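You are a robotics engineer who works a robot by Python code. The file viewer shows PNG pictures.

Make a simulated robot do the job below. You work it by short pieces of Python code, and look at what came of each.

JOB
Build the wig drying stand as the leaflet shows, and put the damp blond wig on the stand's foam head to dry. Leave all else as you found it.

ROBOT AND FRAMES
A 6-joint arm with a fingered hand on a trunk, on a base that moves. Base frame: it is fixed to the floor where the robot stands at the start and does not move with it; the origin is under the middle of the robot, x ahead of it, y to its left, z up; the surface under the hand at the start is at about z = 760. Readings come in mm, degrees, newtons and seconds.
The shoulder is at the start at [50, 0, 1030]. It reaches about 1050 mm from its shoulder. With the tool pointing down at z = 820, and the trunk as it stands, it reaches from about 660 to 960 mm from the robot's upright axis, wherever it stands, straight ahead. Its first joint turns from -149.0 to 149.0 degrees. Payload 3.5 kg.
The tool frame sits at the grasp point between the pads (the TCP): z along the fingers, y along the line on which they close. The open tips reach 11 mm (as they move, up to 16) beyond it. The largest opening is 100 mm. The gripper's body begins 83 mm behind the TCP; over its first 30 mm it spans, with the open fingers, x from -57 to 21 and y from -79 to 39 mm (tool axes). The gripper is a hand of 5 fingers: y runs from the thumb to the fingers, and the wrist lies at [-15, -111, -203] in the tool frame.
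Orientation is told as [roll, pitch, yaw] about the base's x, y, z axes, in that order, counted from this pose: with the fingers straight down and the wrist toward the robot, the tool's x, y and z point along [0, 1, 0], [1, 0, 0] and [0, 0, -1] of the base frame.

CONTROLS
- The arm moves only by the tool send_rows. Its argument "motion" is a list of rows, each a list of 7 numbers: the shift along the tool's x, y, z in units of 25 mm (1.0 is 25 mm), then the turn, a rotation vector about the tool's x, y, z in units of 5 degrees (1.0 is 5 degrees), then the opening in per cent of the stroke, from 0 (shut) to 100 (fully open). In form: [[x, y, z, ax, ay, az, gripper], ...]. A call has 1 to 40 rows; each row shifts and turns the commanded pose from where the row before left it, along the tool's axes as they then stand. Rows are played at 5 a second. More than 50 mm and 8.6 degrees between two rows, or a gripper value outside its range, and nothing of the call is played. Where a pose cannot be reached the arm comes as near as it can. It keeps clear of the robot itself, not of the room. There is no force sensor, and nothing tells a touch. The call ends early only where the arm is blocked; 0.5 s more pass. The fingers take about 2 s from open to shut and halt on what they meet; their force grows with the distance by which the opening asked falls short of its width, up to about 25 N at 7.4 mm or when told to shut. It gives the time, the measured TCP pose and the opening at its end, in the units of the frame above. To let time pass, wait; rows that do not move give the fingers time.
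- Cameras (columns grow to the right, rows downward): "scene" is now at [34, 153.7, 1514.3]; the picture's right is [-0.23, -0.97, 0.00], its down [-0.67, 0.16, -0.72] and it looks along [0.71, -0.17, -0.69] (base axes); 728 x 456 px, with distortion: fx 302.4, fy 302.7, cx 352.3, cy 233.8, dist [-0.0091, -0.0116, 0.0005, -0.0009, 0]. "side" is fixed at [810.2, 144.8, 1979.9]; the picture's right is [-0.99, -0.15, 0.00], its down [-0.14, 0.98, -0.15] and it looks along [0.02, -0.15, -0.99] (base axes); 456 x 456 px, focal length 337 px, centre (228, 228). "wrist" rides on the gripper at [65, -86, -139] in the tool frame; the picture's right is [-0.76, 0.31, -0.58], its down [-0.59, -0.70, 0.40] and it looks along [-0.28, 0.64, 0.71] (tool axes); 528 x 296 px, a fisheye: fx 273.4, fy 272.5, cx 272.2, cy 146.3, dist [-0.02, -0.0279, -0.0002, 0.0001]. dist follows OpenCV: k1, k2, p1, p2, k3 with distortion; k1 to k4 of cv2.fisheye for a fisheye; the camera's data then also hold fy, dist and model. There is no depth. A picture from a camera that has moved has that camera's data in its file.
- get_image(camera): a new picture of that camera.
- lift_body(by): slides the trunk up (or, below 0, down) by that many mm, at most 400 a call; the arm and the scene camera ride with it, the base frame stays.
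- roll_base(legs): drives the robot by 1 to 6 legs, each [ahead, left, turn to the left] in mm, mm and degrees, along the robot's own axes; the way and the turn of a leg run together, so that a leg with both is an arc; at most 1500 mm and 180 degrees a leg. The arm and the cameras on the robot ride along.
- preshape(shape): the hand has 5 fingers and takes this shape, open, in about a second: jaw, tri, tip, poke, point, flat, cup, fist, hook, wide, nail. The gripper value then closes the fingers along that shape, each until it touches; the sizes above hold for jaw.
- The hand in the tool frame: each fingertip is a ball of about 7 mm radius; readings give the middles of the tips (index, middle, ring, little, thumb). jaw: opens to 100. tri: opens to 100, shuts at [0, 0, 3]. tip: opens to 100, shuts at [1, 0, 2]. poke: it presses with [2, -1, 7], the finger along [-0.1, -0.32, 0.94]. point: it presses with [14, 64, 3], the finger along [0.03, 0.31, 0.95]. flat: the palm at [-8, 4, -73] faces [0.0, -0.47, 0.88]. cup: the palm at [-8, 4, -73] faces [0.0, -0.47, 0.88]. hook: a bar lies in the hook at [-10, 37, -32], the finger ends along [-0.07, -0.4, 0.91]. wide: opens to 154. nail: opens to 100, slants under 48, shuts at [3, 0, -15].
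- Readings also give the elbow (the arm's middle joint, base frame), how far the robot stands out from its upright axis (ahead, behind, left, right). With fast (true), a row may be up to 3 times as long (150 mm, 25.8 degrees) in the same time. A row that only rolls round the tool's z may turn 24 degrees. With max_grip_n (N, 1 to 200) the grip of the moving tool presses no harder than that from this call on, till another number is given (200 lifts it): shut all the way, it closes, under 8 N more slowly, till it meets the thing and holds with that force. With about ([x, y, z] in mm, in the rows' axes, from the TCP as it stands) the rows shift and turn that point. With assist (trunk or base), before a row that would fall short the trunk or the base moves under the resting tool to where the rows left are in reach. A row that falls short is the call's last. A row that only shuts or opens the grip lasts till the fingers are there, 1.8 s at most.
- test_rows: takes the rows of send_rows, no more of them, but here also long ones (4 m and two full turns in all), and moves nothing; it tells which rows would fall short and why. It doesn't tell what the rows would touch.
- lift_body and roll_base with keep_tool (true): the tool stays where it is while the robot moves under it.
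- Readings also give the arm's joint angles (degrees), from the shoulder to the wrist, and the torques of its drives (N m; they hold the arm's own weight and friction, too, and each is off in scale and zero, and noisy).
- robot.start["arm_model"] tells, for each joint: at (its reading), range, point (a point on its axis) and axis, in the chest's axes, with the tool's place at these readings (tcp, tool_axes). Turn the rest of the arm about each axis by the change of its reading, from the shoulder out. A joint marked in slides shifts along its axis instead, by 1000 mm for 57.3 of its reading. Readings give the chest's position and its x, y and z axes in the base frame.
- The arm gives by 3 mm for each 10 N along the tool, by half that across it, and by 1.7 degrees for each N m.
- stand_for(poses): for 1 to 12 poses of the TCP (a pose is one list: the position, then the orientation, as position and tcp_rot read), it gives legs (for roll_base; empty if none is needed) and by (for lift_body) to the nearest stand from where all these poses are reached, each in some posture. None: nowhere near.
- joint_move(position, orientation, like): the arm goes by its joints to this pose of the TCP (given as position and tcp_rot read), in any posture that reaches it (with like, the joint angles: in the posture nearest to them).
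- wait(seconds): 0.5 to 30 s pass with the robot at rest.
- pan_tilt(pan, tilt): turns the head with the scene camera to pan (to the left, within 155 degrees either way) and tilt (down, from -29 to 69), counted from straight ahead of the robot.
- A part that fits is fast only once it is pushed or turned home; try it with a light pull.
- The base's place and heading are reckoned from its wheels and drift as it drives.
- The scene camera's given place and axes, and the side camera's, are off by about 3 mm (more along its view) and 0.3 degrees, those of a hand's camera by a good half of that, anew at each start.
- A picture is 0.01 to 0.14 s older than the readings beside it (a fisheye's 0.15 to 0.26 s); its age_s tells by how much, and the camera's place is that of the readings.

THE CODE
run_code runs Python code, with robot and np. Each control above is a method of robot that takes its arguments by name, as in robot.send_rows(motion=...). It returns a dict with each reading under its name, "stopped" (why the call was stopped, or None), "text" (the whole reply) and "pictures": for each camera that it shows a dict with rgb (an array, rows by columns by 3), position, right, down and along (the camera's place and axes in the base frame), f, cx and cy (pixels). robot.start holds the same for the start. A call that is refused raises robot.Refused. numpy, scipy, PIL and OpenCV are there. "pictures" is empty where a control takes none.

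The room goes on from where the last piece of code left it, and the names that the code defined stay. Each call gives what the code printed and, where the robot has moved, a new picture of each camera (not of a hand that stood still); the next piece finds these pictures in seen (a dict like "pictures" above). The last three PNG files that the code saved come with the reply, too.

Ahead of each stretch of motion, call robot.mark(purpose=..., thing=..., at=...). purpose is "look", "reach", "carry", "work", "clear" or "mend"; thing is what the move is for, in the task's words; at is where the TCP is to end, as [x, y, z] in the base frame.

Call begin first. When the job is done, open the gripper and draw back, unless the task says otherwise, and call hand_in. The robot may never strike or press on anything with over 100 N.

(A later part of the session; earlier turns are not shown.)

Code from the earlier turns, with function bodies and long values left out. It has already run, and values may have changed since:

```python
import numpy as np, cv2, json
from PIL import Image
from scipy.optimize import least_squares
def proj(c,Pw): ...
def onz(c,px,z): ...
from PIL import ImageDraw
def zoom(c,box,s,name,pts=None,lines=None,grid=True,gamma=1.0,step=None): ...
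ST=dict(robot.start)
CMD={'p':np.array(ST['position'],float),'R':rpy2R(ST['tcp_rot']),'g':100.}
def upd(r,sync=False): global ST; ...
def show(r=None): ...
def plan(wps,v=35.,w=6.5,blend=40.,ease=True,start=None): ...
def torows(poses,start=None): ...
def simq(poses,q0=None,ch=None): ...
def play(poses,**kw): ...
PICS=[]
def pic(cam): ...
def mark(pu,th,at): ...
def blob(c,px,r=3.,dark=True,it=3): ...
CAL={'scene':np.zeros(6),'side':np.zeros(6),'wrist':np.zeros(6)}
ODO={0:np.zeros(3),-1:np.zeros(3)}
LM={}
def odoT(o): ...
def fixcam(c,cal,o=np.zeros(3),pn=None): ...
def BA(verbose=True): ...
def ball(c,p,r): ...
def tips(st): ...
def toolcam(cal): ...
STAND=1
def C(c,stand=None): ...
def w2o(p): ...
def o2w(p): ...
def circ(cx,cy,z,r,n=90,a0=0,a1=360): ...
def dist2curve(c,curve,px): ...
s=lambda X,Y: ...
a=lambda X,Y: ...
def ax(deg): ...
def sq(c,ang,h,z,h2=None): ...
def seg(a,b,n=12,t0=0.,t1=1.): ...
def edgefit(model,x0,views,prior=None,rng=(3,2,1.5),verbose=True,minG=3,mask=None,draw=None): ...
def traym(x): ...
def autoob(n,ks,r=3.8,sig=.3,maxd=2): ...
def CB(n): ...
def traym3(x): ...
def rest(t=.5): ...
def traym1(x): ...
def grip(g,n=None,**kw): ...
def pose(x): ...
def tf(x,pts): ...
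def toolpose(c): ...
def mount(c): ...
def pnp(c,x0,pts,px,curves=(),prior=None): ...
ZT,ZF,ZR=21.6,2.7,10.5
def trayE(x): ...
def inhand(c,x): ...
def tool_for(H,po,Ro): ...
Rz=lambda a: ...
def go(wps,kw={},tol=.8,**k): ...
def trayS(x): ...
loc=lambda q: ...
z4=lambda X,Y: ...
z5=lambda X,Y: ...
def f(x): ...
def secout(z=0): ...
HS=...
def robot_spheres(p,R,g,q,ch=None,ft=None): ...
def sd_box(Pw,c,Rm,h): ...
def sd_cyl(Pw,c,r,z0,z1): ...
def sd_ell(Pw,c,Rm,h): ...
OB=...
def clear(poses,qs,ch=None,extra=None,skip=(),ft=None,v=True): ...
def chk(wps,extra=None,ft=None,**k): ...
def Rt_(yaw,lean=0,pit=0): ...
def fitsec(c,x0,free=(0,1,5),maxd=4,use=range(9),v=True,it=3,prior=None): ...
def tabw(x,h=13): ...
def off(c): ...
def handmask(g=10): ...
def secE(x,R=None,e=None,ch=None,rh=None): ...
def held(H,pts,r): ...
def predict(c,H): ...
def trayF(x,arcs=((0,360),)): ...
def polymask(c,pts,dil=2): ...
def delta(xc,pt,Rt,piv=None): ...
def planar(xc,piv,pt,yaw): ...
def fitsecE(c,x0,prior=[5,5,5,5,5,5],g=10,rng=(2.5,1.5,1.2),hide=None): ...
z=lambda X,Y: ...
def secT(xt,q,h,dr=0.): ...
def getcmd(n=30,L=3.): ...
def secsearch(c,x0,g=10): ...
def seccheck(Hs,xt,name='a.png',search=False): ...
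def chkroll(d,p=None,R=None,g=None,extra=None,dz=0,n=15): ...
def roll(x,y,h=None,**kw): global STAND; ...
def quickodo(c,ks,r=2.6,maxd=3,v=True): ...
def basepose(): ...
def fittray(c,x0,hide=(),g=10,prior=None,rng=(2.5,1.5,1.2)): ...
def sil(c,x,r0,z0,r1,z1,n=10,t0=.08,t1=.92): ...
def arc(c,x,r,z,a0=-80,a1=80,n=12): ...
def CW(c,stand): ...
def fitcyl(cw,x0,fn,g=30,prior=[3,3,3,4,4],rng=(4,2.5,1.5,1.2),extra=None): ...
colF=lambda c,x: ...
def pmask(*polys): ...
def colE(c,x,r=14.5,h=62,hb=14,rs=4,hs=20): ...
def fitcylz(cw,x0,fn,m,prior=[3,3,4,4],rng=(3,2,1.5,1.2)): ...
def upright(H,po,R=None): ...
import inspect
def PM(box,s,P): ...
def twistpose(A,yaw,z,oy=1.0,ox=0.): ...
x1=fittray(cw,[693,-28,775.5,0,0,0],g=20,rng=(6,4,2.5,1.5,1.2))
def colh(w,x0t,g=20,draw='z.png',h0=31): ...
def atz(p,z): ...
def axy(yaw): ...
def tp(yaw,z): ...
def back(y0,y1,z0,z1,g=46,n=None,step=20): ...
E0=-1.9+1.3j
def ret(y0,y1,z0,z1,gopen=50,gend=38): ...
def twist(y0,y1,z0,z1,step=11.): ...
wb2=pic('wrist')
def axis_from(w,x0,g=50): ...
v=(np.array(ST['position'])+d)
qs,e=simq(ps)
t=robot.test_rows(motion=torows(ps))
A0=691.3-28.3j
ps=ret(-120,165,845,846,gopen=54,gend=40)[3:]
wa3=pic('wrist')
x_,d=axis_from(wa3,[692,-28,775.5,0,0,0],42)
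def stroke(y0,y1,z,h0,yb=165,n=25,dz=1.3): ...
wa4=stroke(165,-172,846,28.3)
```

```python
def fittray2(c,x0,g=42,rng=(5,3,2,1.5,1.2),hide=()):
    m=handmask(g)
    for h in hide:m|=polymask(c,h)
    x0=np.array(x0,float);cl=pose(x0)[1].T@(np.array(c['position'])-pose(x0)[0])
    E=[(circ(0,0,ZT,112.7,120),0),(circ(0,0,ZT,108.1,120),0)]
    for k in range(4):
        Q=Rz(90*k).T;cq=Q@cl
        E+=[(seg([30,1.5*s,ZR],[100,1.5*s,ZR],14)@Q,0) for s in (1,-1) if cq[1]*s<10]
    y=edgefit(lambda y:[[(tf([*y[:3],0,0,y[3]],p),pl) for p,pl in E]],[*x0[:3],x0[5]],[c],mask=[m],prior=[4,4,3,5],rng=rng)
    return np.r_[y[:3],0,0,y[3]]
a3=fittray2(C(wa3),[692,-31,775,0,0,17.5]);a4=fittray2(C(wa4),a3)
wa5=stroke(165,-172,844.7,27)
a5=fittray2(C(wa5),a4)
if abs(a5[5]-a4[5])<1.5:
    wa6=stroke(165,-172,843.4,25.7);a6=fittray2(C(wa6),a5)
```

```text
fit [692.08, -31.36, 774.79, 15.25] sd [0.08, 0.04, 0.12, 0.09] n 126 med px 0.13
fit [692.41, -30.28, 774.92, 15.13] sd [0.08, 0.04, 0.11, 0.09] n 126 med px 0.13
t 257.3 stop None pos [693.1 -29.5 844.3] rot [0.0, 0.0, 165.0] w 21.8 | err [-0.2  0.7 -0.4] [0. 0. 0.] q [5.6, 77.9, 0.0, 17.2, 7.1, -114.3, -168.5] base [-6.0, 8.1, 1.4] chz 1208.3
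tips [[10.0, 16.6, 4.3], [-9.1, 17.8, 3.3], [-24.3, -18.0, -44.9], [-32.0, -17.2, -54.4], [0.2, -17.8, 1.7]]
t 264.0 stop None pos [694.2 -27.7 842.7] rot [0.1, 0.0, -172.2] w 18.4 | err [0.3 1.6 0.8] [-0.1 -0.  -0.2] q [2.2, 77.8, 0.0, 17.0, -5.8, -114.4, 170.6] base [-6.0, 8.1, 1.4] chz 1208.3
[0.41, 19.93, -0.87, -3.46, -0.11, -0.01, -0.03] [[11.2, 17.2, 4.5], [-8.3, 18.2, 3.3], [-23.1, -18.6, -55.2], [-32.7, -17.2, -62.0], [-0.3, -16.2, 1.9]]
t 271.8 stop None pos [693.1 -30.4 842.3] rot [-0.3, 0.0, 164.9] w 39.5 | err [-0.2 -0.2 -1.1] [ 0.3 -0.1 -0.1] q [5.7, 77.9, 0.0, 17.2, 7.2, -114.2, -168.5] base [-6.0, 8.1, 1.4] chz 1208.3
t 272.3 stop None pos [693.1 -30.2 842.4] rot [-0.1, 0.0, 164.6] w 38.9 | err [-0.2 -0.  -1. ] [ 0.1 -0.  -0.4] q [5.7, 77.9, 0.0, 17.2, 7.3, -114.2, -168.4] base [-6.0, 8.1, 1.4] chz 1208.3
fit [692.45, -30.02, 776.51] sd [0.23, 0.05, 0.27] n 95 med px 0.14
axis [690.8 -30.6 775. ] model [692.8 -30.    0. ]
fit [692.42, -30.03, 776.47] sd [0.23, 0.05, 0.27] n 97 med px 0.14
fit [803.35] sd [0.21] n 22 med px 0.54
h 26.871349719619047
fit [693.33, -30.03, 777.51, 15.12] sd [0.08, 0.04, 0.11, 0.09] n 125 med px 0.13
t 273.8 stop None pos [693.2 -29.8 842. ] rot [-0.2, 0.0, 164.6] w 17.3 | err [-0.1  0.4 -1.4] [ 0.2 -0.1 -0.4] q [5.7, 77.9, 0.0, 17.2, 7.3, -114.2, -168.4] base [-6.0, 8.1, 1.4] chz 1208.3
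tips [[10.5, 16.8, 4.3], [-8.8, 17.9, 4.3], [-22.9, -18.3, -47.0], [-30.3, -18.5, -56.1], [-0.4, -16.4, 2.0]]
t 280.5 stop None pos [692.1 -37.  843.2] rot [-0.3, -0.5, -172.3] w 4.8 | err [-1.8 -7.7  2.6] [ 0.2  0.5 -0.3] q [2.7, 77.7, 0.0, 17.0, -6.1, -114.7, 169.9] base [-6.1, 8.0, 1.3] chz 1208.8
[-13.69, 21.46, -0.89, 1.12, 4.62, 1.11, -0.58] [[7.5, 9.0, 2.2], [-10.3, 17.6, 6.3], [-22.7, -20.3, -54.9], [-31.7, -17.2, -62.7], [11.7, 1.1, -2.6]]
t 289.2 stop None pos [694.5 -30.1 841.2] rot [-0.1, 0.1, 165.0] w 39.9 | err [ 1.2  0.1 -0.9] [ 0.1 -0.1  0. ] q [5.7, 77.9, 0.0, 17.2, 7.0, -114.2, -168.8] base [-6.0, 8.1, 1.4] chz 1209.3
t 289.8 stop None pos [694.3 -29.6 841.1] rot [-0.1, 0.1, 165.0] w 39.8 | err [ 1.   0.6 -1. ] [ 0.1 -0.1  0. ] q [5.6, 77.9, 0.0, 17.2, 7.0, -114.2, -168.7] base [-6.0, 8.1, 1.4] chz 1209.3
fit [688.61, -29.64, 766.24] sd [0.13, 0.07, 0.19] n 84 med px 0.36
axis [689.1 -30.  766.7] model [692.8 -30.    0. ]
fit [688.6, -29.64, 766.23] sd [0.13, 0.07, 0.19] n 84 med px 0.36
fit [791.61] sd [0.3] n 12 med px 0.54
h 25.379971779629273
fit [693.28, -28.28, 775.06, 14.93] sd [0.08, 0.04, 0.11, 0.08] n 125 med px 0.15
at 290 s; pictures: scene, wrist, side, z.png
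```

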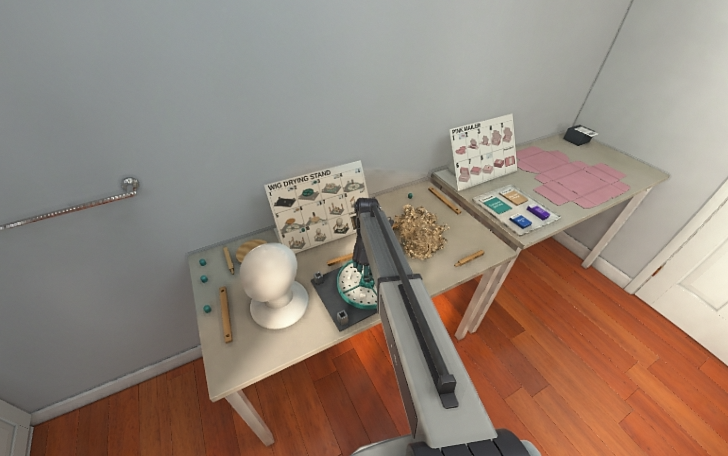

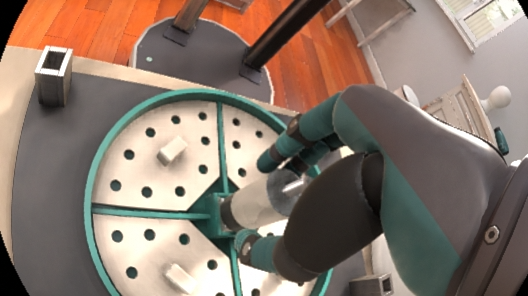

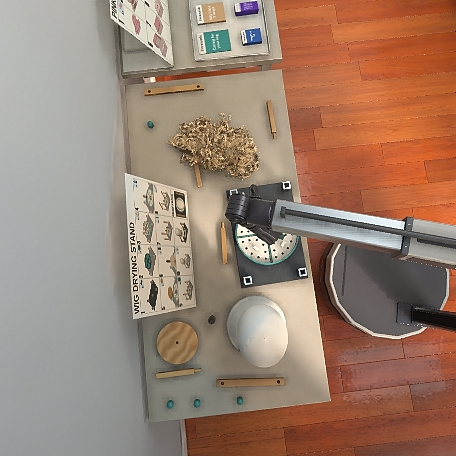

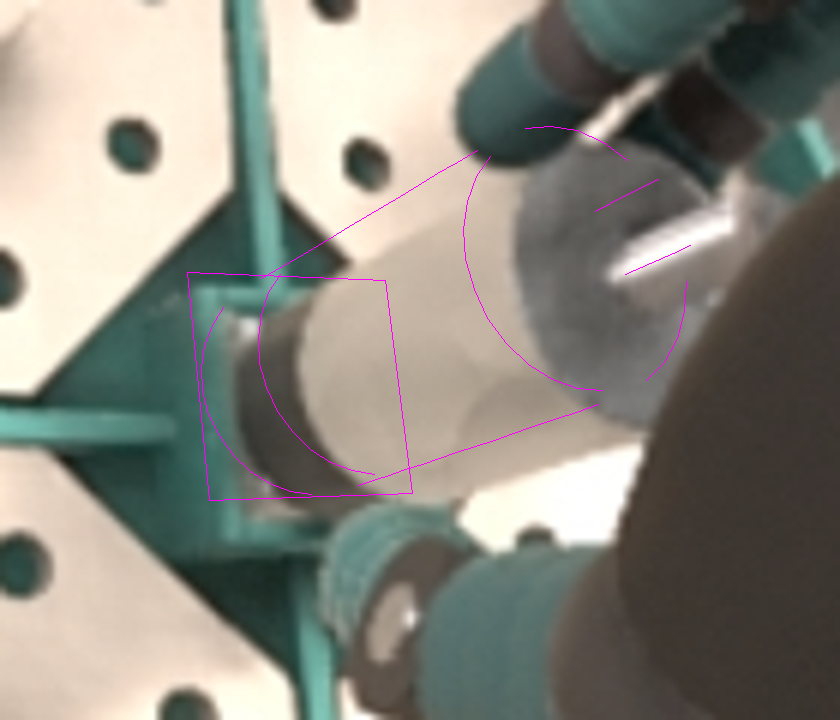

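```python
def colh2(w,xt_,h0,name=None):
    cw=C(w);q=proj(cw,[xt_[:3]+[0,0,52]])[0];box=(q[0]-70,q[1]-55,q[0]+70,q[1]+65)
    y=edgefit(lambda y:[[(arc(cw,[xt_[0],xt_[1],y[0],0,0,0],14.8,h,-45,45),0) for h in (16.6,59.2)]],[h0+xt_[2]],[cw],prior=[8],rng=(3,2,1.5),verbose=False)
    y2=edgefit(lambda y:[[(arc(cw,[xt_[0],xt_[1],y[0],0,0,0],14.8,h,-45,45),0) for h in (16.6,)]],[h0+xt_[2]],[cw],prior=[8],rng=(3,2,1.5),verbose=False)
    x=[xt_[0],xt_[1],y2[0],0,0,0];print('h %.2f band only %.2f'%(y[0]-xt_[2],y2[0]-xt_[2]))
    return zoom(cw,box,6,name,lines=[e[0] for e in colF(cw,x)],grid=False,gamma=.8)
I=[colh2(w_,a_,h_) for w_,a_,h_ in ((wa3,a3,29.5),(wa4,a4,28.2),(wa5,a5,27),(wa6,a6,26))]
im=Image.new('RGB',(I[0].width*2,I[0].height*2))
for k,a_ in enumerate(I):im.paste(a_,(a_.width*(k%2),a_.height*(k//2)))
im.save('z.png')
```

```text
h 30.09 band only 29.98
h 28.66 band only 28.59
h 27.06 band only 26.97
h 26.26 band only 26.10
at 290 s; pictures: z.png
```

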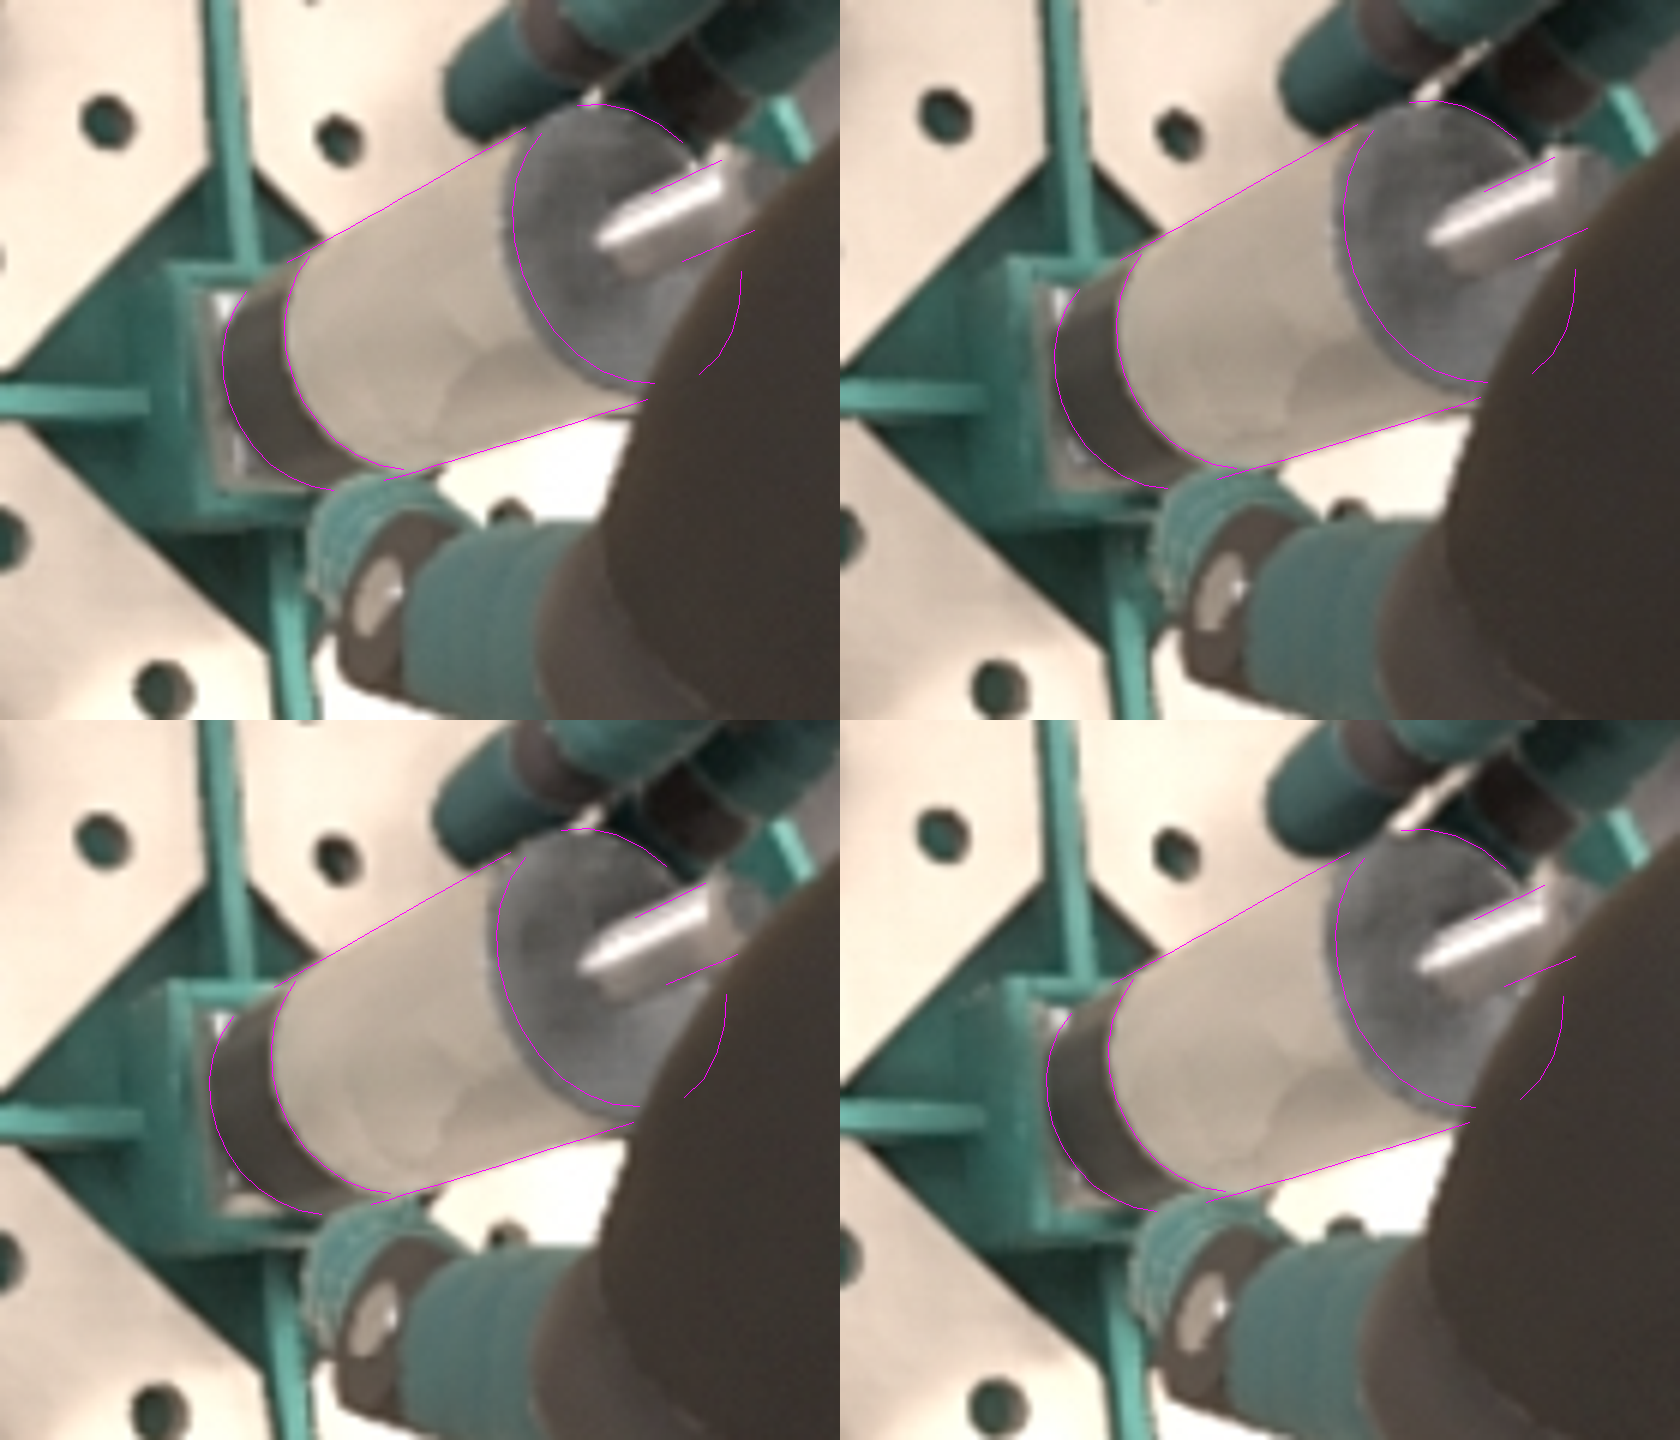

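```python
p_,_=toolpose(wa6);d=a6[:3]-p_;v=np.array(ST['position'])+d;print(v,axy(165))
A0=A0+(0.3+0.8j)
mark('work','steel column',tp(135,841)[0])
play([(*tp(165,841.5),34)])
grip(0,25);rest();print(ST['joint torques'],ST['fingertips'])
play([(*tp(y,841),0) for y in (162,157,151,145,140,137)]);print(ST['joint torques'],ST['fingertips'])
```

```text
[693.8 -28.6 775.5] [692.8 -30.    0. ]
t 290.4 stop None pos [694.4 -29.6 841.2] rot [-0.1, 0.1, 164.9] w 34.8 | err [ 0.8 -0.2 -0.3] [ 0.1 -0.1 -0.1] q [5.6, 77.8, 0.0, 17.3, 7.0, -114.1, -168.7] base [-6.0, 8.1, 1.4] chz 1209.3
t 291.9 stop None pos [694.1 -29.2 841.1] rot [-0.1, 0.0, 164.9] w 22.4 | err [ 0.5  0.2 -0.4] [ 0.1 -0.  -0.1] q [5.6, 77.8, 0.0, 17.3, 7.1, -114.1, -168.6] base [-6.0, 8.1, 1.4] chz 1209.3
tips [[8.9, 19.1, 3.9], [-9.7, 20.4, 3.9], [-23.2, -19.3, -48.9], [-31.5, -17.9, -57.0], [-0.6, -17.1, 2.1]]
t 292.4 stop None pos [694.  -29.2 841.2] rot [-0.1, 0.0, 164.9] w 21.8 | err [ 0.4  0.2 -0.3] [ 0.1 -0.  -0.1] q [5.6, 77.8, 0.0, 17.3, 7.1, -114.1, -168.6] base [-6.0, 8.1, 1.4] chz 1209.3
[0.46, 19.73, -0.89, -5.51, 0.08, -0.45, -0.03] [[8.9, 19.1, 3.9], [-9.7, 20.4, 3.9], [-22.5, -20.4, -53.0], [-30.9, -17.3, -62.8], [-0.6, -17.1, 2.1]]
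t 294.1 stop None pos [691.4 -32.2 841. ] rot [0.2, -0.3, 137.5] w 18.7 | err [-1.1 -2.1  0. ] [0.1 0.4 0.5] q [9.6, 77.5, 0.0, 16.5, 20.7, -108.7, -144.7] base [-6.0, 8.1, 1.4] chz 1209.5
[-3.22, 22.32, -0.86, -3.64, 2.1, 0.14, 0.09] [[10.0, 15.2, 2.7], [-8.2, 21.5, 3.6], [-23.1, -18.4, -55.3], [-32.1, -16.9, -63.2], [-8.4, -16.4, 1.8]]
at 294 s; pictures: scene, wrist, side
```

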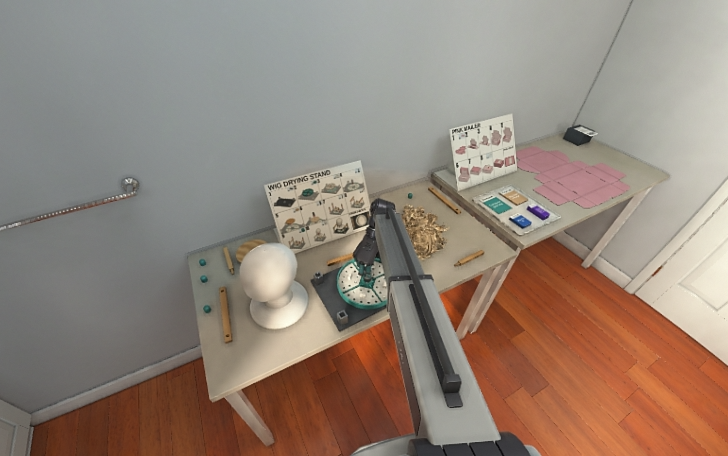

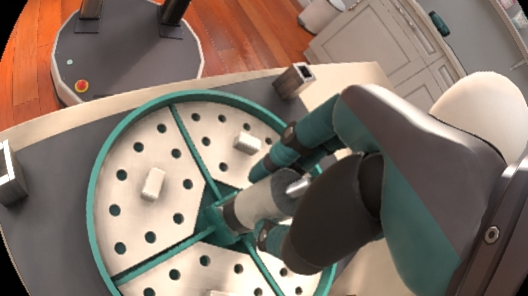

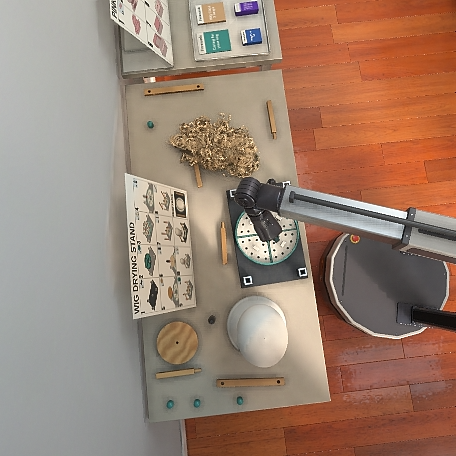

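```python
sc=pic('scene');cc=C(sc)
print('leg foot',onz(cc,[267,443],0) if False else '')
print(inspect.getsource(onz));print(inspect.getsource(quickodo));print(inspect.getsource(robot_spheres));
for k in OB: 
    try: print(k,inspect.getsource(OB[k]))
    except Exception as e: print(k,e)
print({k:np.round(v,1) for k,v in LM.items()});print(ODO)
```

```text
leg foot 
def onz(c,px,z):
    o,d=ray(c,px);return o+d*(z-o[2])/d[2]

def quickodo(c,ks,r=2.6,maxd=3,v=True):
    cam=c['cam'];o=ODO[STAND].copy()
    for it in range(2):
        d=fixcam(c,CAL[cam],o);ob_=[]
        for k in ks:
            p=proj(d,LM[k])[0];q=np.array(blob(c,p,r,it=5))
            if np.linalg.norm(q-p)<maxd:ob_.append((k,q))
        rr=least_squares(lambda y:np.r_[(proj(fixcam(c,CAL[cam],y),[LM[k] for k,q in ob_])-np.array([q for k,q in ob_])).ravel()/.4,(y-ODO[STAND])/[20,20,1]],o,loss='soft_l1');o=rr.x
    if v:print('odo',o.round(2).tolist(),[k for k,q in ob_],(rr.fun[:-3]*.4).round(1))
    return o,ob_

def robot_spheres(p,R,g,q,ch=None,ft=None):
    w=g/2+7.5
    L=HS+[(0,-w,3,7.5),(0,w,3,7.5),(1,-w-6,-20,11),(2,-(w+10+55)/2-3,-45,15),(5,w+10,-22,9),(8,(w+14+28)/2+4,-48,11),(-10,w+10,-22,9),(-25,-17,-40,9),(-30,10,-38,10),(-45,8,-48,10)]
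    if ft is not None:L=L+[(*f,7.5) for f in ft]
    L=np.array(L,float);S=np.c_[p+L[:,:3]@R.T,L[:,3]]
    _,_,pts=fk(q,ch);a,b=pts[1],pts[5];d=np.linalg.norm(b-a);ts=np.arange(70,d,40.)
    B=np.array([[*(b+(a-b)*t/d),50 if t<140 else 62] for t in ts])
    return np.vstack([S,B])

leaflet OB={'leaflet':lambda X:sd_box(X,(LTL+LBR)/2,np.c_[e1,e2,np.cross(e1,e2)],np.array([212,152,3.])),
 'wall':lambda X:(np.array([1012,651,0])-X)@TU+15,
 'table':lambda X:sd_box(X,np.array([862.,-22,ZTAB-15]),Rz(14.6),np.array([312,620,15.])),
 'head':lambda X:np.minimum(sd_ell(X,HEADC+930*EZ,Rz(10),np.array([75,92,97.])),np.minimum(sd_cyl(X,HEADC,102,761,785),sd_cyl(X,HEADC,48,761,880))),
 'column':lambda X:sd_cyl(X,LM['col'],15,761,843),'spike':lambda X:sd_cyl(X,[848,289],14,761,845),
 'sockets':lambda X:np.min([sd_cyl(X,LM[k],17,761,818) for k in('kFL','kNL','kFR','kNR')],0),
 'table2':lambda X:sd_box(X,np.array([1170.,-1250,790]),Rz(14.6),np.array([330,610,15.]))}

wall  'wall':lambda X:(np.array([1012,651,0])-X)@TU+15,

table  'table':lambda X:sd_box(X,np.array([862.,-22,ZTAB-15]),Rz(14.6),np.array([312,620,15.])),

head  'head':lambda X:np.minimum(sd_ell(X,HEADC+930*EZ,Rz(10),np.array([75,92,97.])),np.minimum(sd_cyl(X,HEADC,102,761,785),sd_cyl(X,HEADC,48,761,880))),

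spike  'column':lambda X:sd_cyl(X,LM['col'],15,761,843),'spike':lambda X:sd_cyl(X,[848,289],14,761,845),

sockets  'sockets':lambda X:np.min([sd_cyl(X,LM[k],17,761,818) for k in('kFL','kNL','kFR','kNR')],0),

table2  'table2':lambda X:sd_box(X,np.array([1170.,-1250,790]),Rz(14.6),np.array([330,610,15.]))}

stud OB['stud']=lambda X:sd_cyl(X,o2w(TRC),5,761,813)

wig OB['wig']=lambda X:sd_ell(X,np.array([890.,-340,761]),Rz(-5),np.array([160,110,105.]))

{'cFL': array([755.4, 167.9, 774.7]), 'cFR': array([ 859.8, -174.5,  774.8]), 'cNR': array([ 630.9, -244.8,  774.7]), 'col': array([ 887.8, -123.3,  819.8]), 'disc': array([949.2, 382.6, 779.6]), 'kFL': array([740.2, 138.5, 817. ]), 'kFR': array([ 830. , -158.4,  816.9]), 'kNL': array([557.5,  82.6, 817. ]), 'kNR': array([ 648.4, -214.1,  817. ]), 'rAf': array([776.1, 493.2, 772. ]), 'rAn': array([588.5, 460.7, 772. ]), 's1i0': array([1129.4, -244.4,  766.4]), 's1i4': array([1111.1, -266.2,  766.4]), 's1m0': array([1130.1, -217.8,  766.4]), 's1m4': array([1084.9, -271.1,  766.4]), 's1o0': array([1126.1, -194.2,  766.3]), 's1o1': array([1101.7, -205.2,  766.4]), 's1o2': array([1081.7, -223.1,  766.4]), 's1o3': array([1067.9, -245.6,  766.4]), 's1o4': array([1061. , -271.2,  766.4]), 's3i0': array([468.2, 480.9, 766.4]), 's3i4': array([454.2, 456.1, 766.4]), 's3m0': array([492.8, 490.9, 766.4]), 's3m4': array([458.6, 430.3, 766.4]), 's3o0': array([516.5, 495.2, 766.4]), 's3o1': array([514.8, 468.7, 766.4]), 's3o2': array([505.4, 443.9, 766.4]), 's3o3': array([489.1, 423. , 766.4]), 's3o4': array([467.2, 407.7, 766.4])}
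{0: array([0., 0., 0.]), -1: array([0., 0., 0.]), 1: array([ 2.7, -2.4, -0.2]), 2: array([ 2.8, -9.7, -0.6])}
at 294 s; pictures: none, as the robot has not moved
```

```python
print('foot',o2w(onz(cc,[267,443],0)),'top',o2w(onz(cc,[222,401],690)))
AXW=o2w(np.array([692.5,-28.5,775.5]));print(AXW)
OB['stud']=lambda X:sd_cyl(X,AXW,15,761,880)
p0,R0_=tp(137,841)
pR=np.array([650,-20,1095.]);RR=Rt_(-40)
wps=[(p0+[0,0,60],Rt_(135),60),(p0+[-10,0,130],Rt_(80),80),(pR,RR,100)]
chk(wps,v=36,w=8.3)
chkroll([106,512],pR,RR,100)
```

```text
foot [446.6 484.2   0. ] top [415.6 486.2 690. ]
[695.  -38.1 775.5]
25 rows; max ik err 0.0 qmin [  -2.    78.7    0.     1.5  -25.6 -110.5 -143.3] qmax [ 15.   99.8   0.   16.2  37.  -58.4  44.9] max step [ 1.9  2.   0.   1.   6.9  4.3 11.5] end [ -2.   99.8   0.    2.3 -25.6 -72.7  44.9]
clear {'stud': (-8, 0, 12)}
roll clear {'head': (59, np.float64(0.57), 11)}
at 294 s; pictures: none, as the robot has not moved
```

```python
i0=zoom(cc,(190,380,300,456),8,None)
c64=C(PICS[64]);i1=zoom(c64,(170,360,290,450),7,None)
im=Image.new('RGB',(i0.width+i1.width,640));im.paste(i0,(0,0));im.paste(i1,(i0.width,0));im.save('z.png')
```

```text
at 294 s; pictures: z.png
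```

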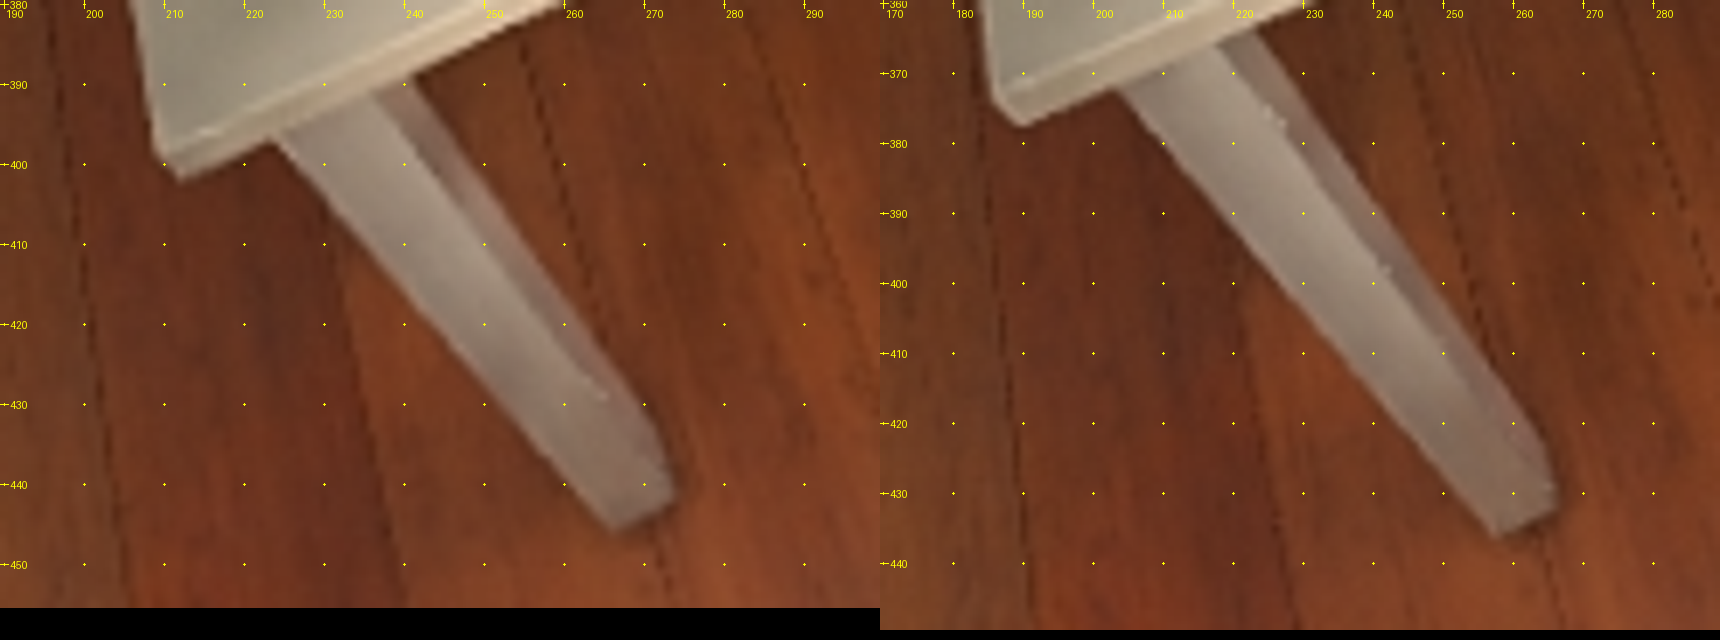

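```python
for c_,P in ((cc,[(266,445.8),(274,441.7),(271.5,433)]),(c64,[(257.5,436.5),(266.3,432),(264,423.5)])):
    print([o2w(onz(c_,p,0)).round(0) for p in P])
print(HS)
```

```text
[array([436., 489.,   0.]), array([445., 452.,   0.]), array([484., 462.,   0.])]
[array([435., 490.,   0.]), array([444., 453.,   0.]), array([479., 462.,   0.])]
[(10, 28, -72, 14), (-10, 28, -72, 14), (-28, 26, -74, 14), (-45, 20, -80, 14), (-18, -15, -100, 38), (-15, -45, -120, 36), (-15, -72, -151, 37), (-15, -111, -203, 50), (3, -55, -70, 22), (66, -86, -139, 19), (35, -92, -160, 20)]
at 294 s; pictures: none, as the robot has not moved
```

```python
mark('clear','steel column',pR)
play([(p0,R0_,30),(p0,R0_,50),(p0,R0_,56),(p0+[0,0,4],R0_,56)]+[])  if False else None
ps=[(p0,R0_,32),(p0,R0_,52),(p0,R0_,56)]
_c=dict(CMD);CMD['g']=56
ps+=plan(wps,v=36,w=8.3);CMD.update(_c)
play(ps)
tgt=w2o(np.array([96.,520,0]));print(tgt)
mark('reach','wooden disc',pR+[tgt[0]+6,tgt[1]-8,0])
roll(tgt[0],tgt[1])
r=robot.preshape(shape='wide');upd(r);CMD['g']=100;show(r);print(r['fingertips'])
rest();w=pic('wrist');sc=pic('scene');sd=pic('side')
```

```text
t 301.3 stop None pos [ 649.9  -20.5 1095.3] rot [0.3, -0.2, -40.0] w 99.5 | err [-0.1 -0.5  0.3] [ 0.1 -0.3  0. ] q [-1.6, 99.8, 0.0, 2.2, -25.3, -72.3, 44.7] base [-6.0, 8.1, 1.4] chz 1209.3
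[ 87.8 523.5   0. ]
t 304.6 stop None pos [ 749.8  487.2 1095. ] rot [0.3, -0.2, -40.7] w 99.6 | err [0. 0. 0.] [0. 0. 0.] q [-1.7, 99.8, 0.0, 2.3, -25.6, -72.5, 45.1] base [96.9, 523.6, 0.8] chz 1209.4
cmd [ 751.7  487.3 1094.8] [  0.2  -0.2 -40.6] shift [ 1.9  0.1 -0.2] meas-cmd [-1.9 -0.1  0.2] [ 0.1 -0.1 -0.1]
t 305.5 stop None pos [ 750.9  486.9 1095.4] rot [0.3, -0.2, -40.7] w 151.6 | err [-0.8 -0.4  0.6] [ 0.1 -0.1 -0.1] q [-1.7, 99.8, 0.0, 2.3, -25.6, -72.5, 45.1] base [96.8, 523.2, 0.8] chz 1209.4
[[6.4, 81.6, -19.7], [-10.8, 80.8, -14.3], [-27.5, 80.6, -16.1], [-47.3, 69.4, -34.5], [0.8, -84.1, -12.5]]
t 306.0 stop None pos [ 750.9  487.  1095.4] rot [0.3, -0.2, -40.7] w 153.6 | err [-0.8 -0.3  0.6] [ 0.1 -0.1 -0.1] q [-1.7, 99.8, 0.0, 2.3, -25.6, -72.5, 45.1] base [96.8, 523.2, 0.8] chz 1209.4
at 306 s; pictures: scene, wrist, side
```

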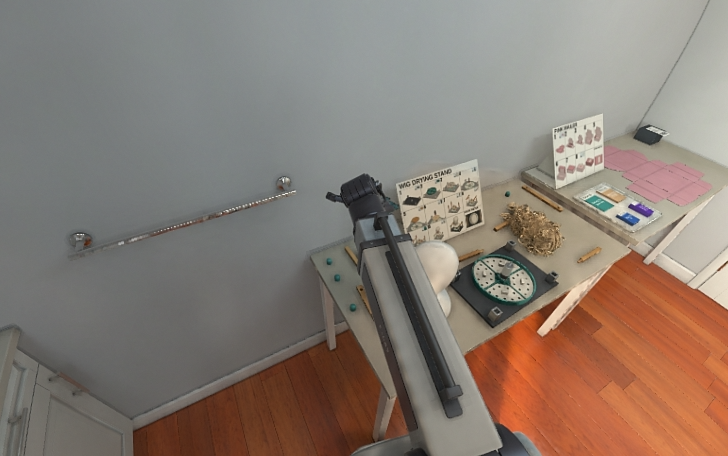

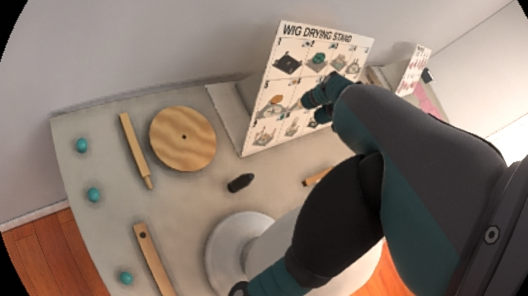

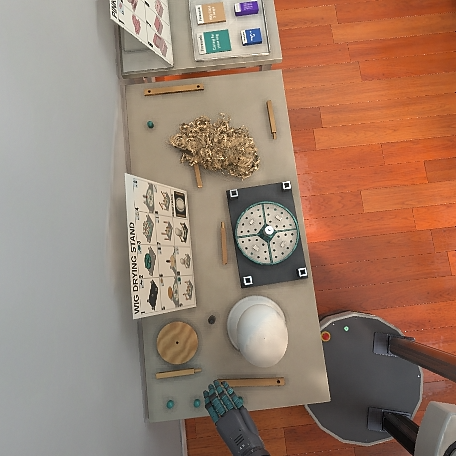

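```python
w_L0=w
sdw=fixcam(sd,CAL['side'])
for k in ('kFL','kNL','kFR','kNR','rAf','rAn','disc'):
    p=proj(sdw,LM[k])[0];q=np.array(blob(sd,p,2.6,it=5));P=onz(sdw,q,LM[k][2]);print(k,(P-LM[k]).round(1))
zoom(w,(60,70,290,260),6,'z.png',grid=True,gamma=.85)
```

```text
kFL [-0.5  0.6  0. ]
kNL [0.3 1.4 0. ]
kFR [-0.1  1.6  0. ]
kNR [-0.2  0.9  0. ]
rAf [ 0.8 -1.2 -0. ]
rAn [ 0.4 -0.7  0. ]
disc [-0.3 -0.3  0. ]
at 306 s; pictures: z.png
```

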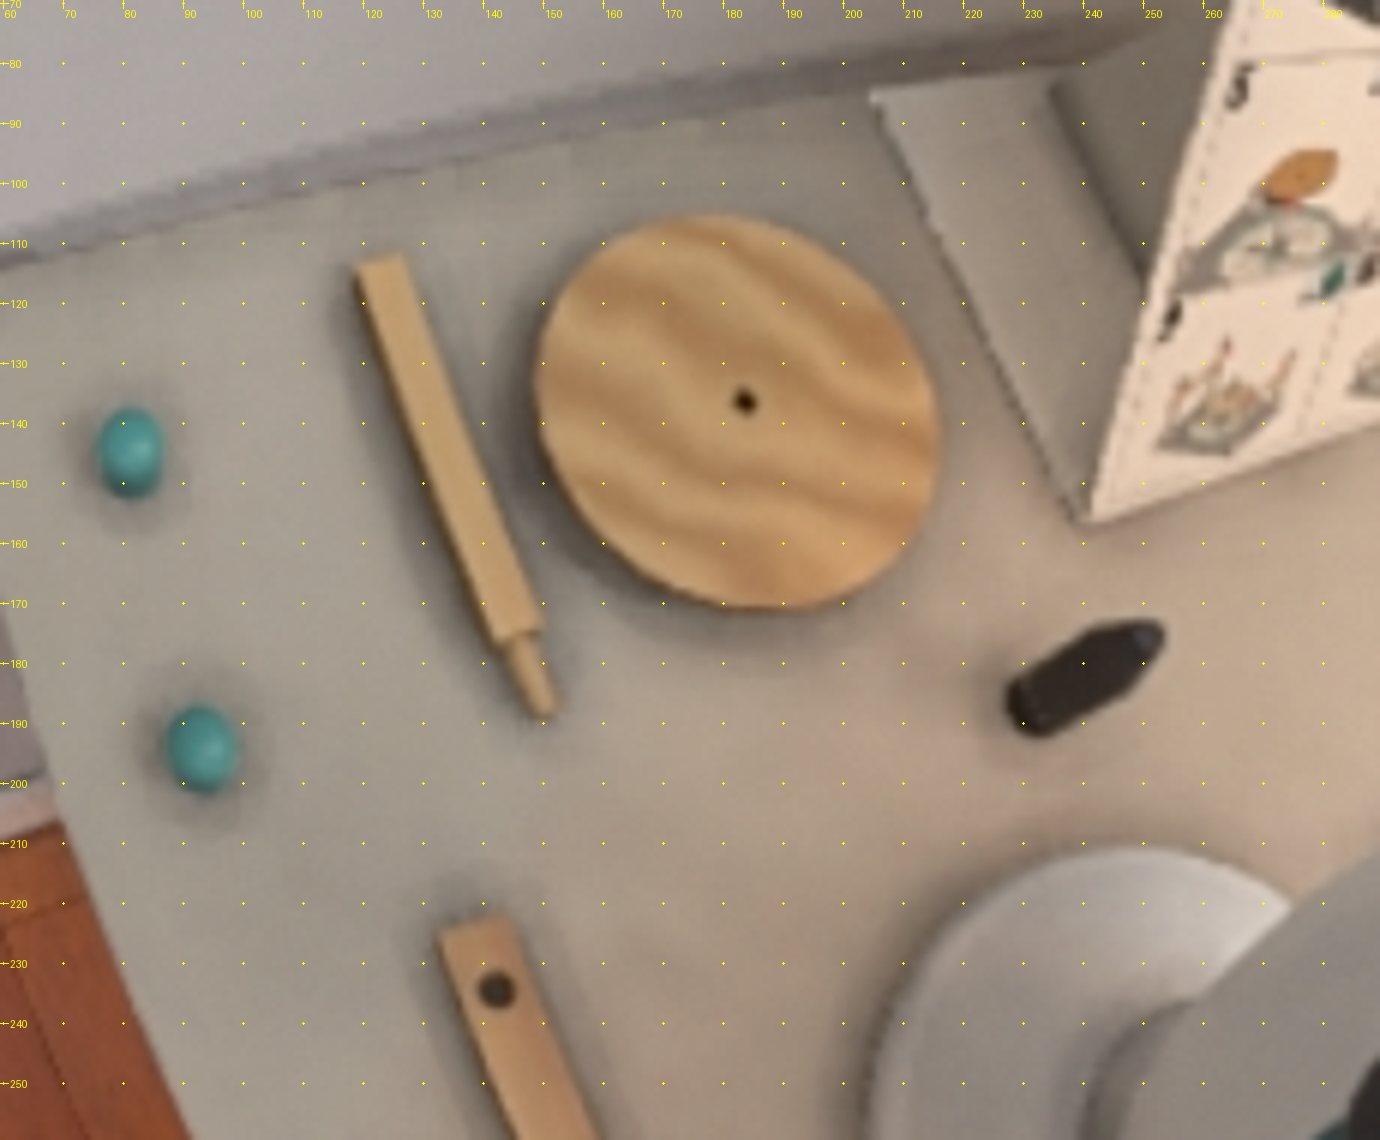

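```python
o,ob_=quickodo(sc,['kFL','kNL','kFR','kNR'],maxd=5)
cw=C(w);print('disc hole',onz(cw,blob(w,(183.5,136.3),3),779.6),'rAf',onz(cw,blob(w,(142.3,234.3),4),772),'LM',w2o(LM['disc']),w2o(LM['rAf']))
ims=[]
for i,p in enumerate(PICS):
    if p['cam']=='side':continue
    cw_=fixcam(p,CAL[p['cam']]);P=LM['disc']
    v=P-cw_['position'];d=np.linalg.norm(v)
    if v@cw_['along']<.5*d:continue
    q=proj(cw_,[P])[0]
    H_,W_=p['rgb'].shape[:2]
    if p['cam']=='wrist' and 20<q[0]<W_-20 and 10<q[1]<H_-10 and d<720 and not handmask(10)[int(q[1]),int(q[0])]:
        hw=110*273/d
        im=zoom(cw_,(q[0]-hw,q[1]-hw,q[0]+hw,q[1]+hw),4,None,grid=False,gamma=.8).resize((480,480),Image.BICUBIC)
        ImageDraw.Draw(im).text((3,3),'%d t%.0f d%.0f el%.0f'%(i,p['st']['time_s'],d,np.degrees(np.arcsin(-v[2]/d))),fill=(255,0,0));ims.append(im)
print(len(ims));ims=ims[-12:]
W_=4;im=Image.new('RGB',(480*W_,480*((len(ims)+W_-1)//W_)))
for k,a_ in enumerate(ims):im.paste(a_,(480*(k%W_),480*(k//W_)))
im.save('z.png')
```

```text
odo [-2.89, -14.31, -1.48] ['kFL', 'kNL', 'kFR', 'kNR'] [-2.6 -2.9  0.3  0.3  0.2  0.2 -0.  -0.1]
disc hole [945.3 403.2 779.6] rAf [770.2 509.9 772. ] LM [942.4 394.8 779.6] [768.2 503.6 772. ]
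6
at 306 s; pictures: z.png
```

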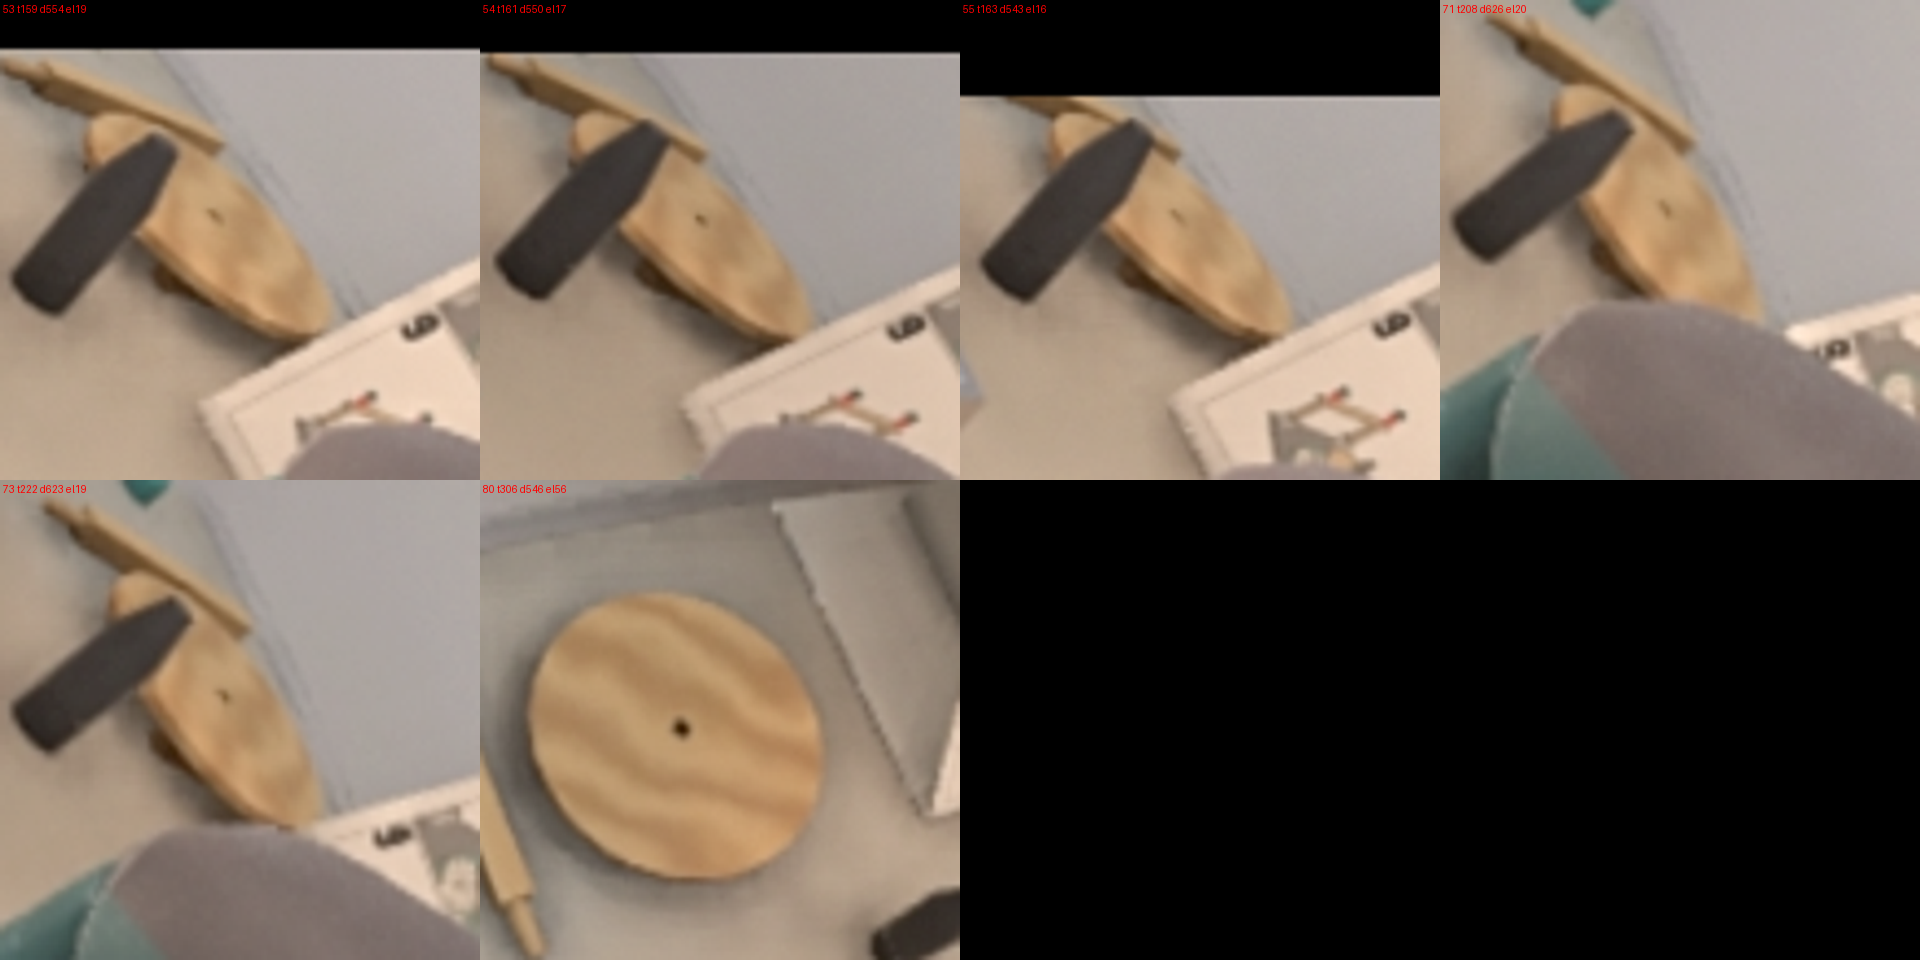

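```python
def regstand(items,v=True):
    """items: (picture, world point, pixel)"""
    def f(y): return np.r_[np.concatenate([proj(fixcam(c,CAL[c['cam']],y),[P])[0]-np.array(q) for c,P,q in items])/.4,(y-ODO[STAND])/[20,20,1]]
    r=least_squares(f,ODO[STAND],loss='soft_l1');print('odo',r.x.round(2).tolist(),(r.fun[:-3]*.4).round(1));return r.x
for k,dv in (('kFL',[-.1,1.1,0]),('kNL',[0,1.1,0]),('kFR',[0,1.1,0]),('kNR',[0,1.1,0])):LM[k]=LM[k]+dv
it=[(sc,LM[k],q) for k,q in ob_ if k!='kFL']+[(w,LM['disc'],blob(w,(183.5,136.3),3)),(w,LM['rAf'],blob(w,(142.3,234.3),4))]
ODO[STAND]=regstand(it)
cw=C(w)
yd=edgefit(lambda y:[[(circ(y[0],y[1],779.6,y[2],80),0)]],[945,403,71.5],[cw],prior=[5,5,5],rng=(4,2,1.5))
DSC=np.array([yd[0],yd[1],779.6]);print(DSC,w2o(LM['disc']),basepose())
Rd=Rt_(-50);pd=DSC+[0,0,45]+Rd@np.array([4,0,0])
FT=[tuple(x) for x in ST['fingertips']]
chk([(pd+[-30,15,90],Rd,100),(pd,Rd,100),(pd-[0,0,63],Rd,100)],ft=FT,v=40)
```

```text
odo [-4.0, -15.01, -1.14] [-0.7  0.  -0.1  0.2 -0.5  0.   0.3  0.   0.2  0.1]
fit [945.24, 403.51, 70.07] sd [0.12, 0.11, 0.08] n 80 med px 0.10
[945.2 403.5 779.6] [945.3 402.6 779.6] (array([698.4, -21.8, 817. ]), np.float64(18.075621400770416))
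12 rows; max ik err 0.0 qmin [ -1.4  71.2   0.    2.8 -35.1 -71.2  46.1] qmax [  4.3  98.2   0.   16.1 -26.1 -49.6  64.7] max step [0.9 3.  0.  1.7 1.  2.5 2.1] end [  4.3  71.2   0.   16.1 -35.1 -49.6  64.7]
clear {'leaflet': (26, 9, 24), 'table': (-10, 11, 11)}
at 306 s; pictures: none, as the robot has not moved
```

```python
pd=DSC+[0,0,25]+Rd@np.array([4,0,0])
mark('reach','wooden disc',pd-[0,0,40])
go([(pd+[-25,12,90],Rd,100),(pd,Rd,100)],v=42)
rest();w=pic('wrist');w_L1=w;cw=C(w);print(ST['fingertips'])
zoom(w,(100,20,420,296),5,'z.png',grid=True,gamma=.85)
```

```text
t 308.6 stop None pos [947.9 404.7 803.5] rot [0.1, 0.0, -50.0] w 153.7 | err [-0.4 -1.4 -1.1] [ 0.1 -0.1 -0. ] q [4.5, 74.2, 0.0, 15.4, -33.5, -51.8, 62.1] base [96.8, 523.2, 0.8] chz 1209.3
t 309.1 stop None pos [947.6 404.7 804. ] rot [0.1, -0.1, -50.0] w 153.7 | err [-0.7 -1.4 -0.6] [-0.  -0.1  0. ] q [4.5, 74.3, 0.0, 15.4, -33.5, -51.8, 62.2] base [96.8, 523.2, 0.8] chz 1209.3
[[6.4, 81.6, -19.7], [-11.5, 84.1, -15.3], [-28.6, 85.6, -19.4], [-47.2, 76.1, -42.9], [-0.3, -84.4, -13.6]]
at 309 s; pictures: scene, wrist, side, z.png
```

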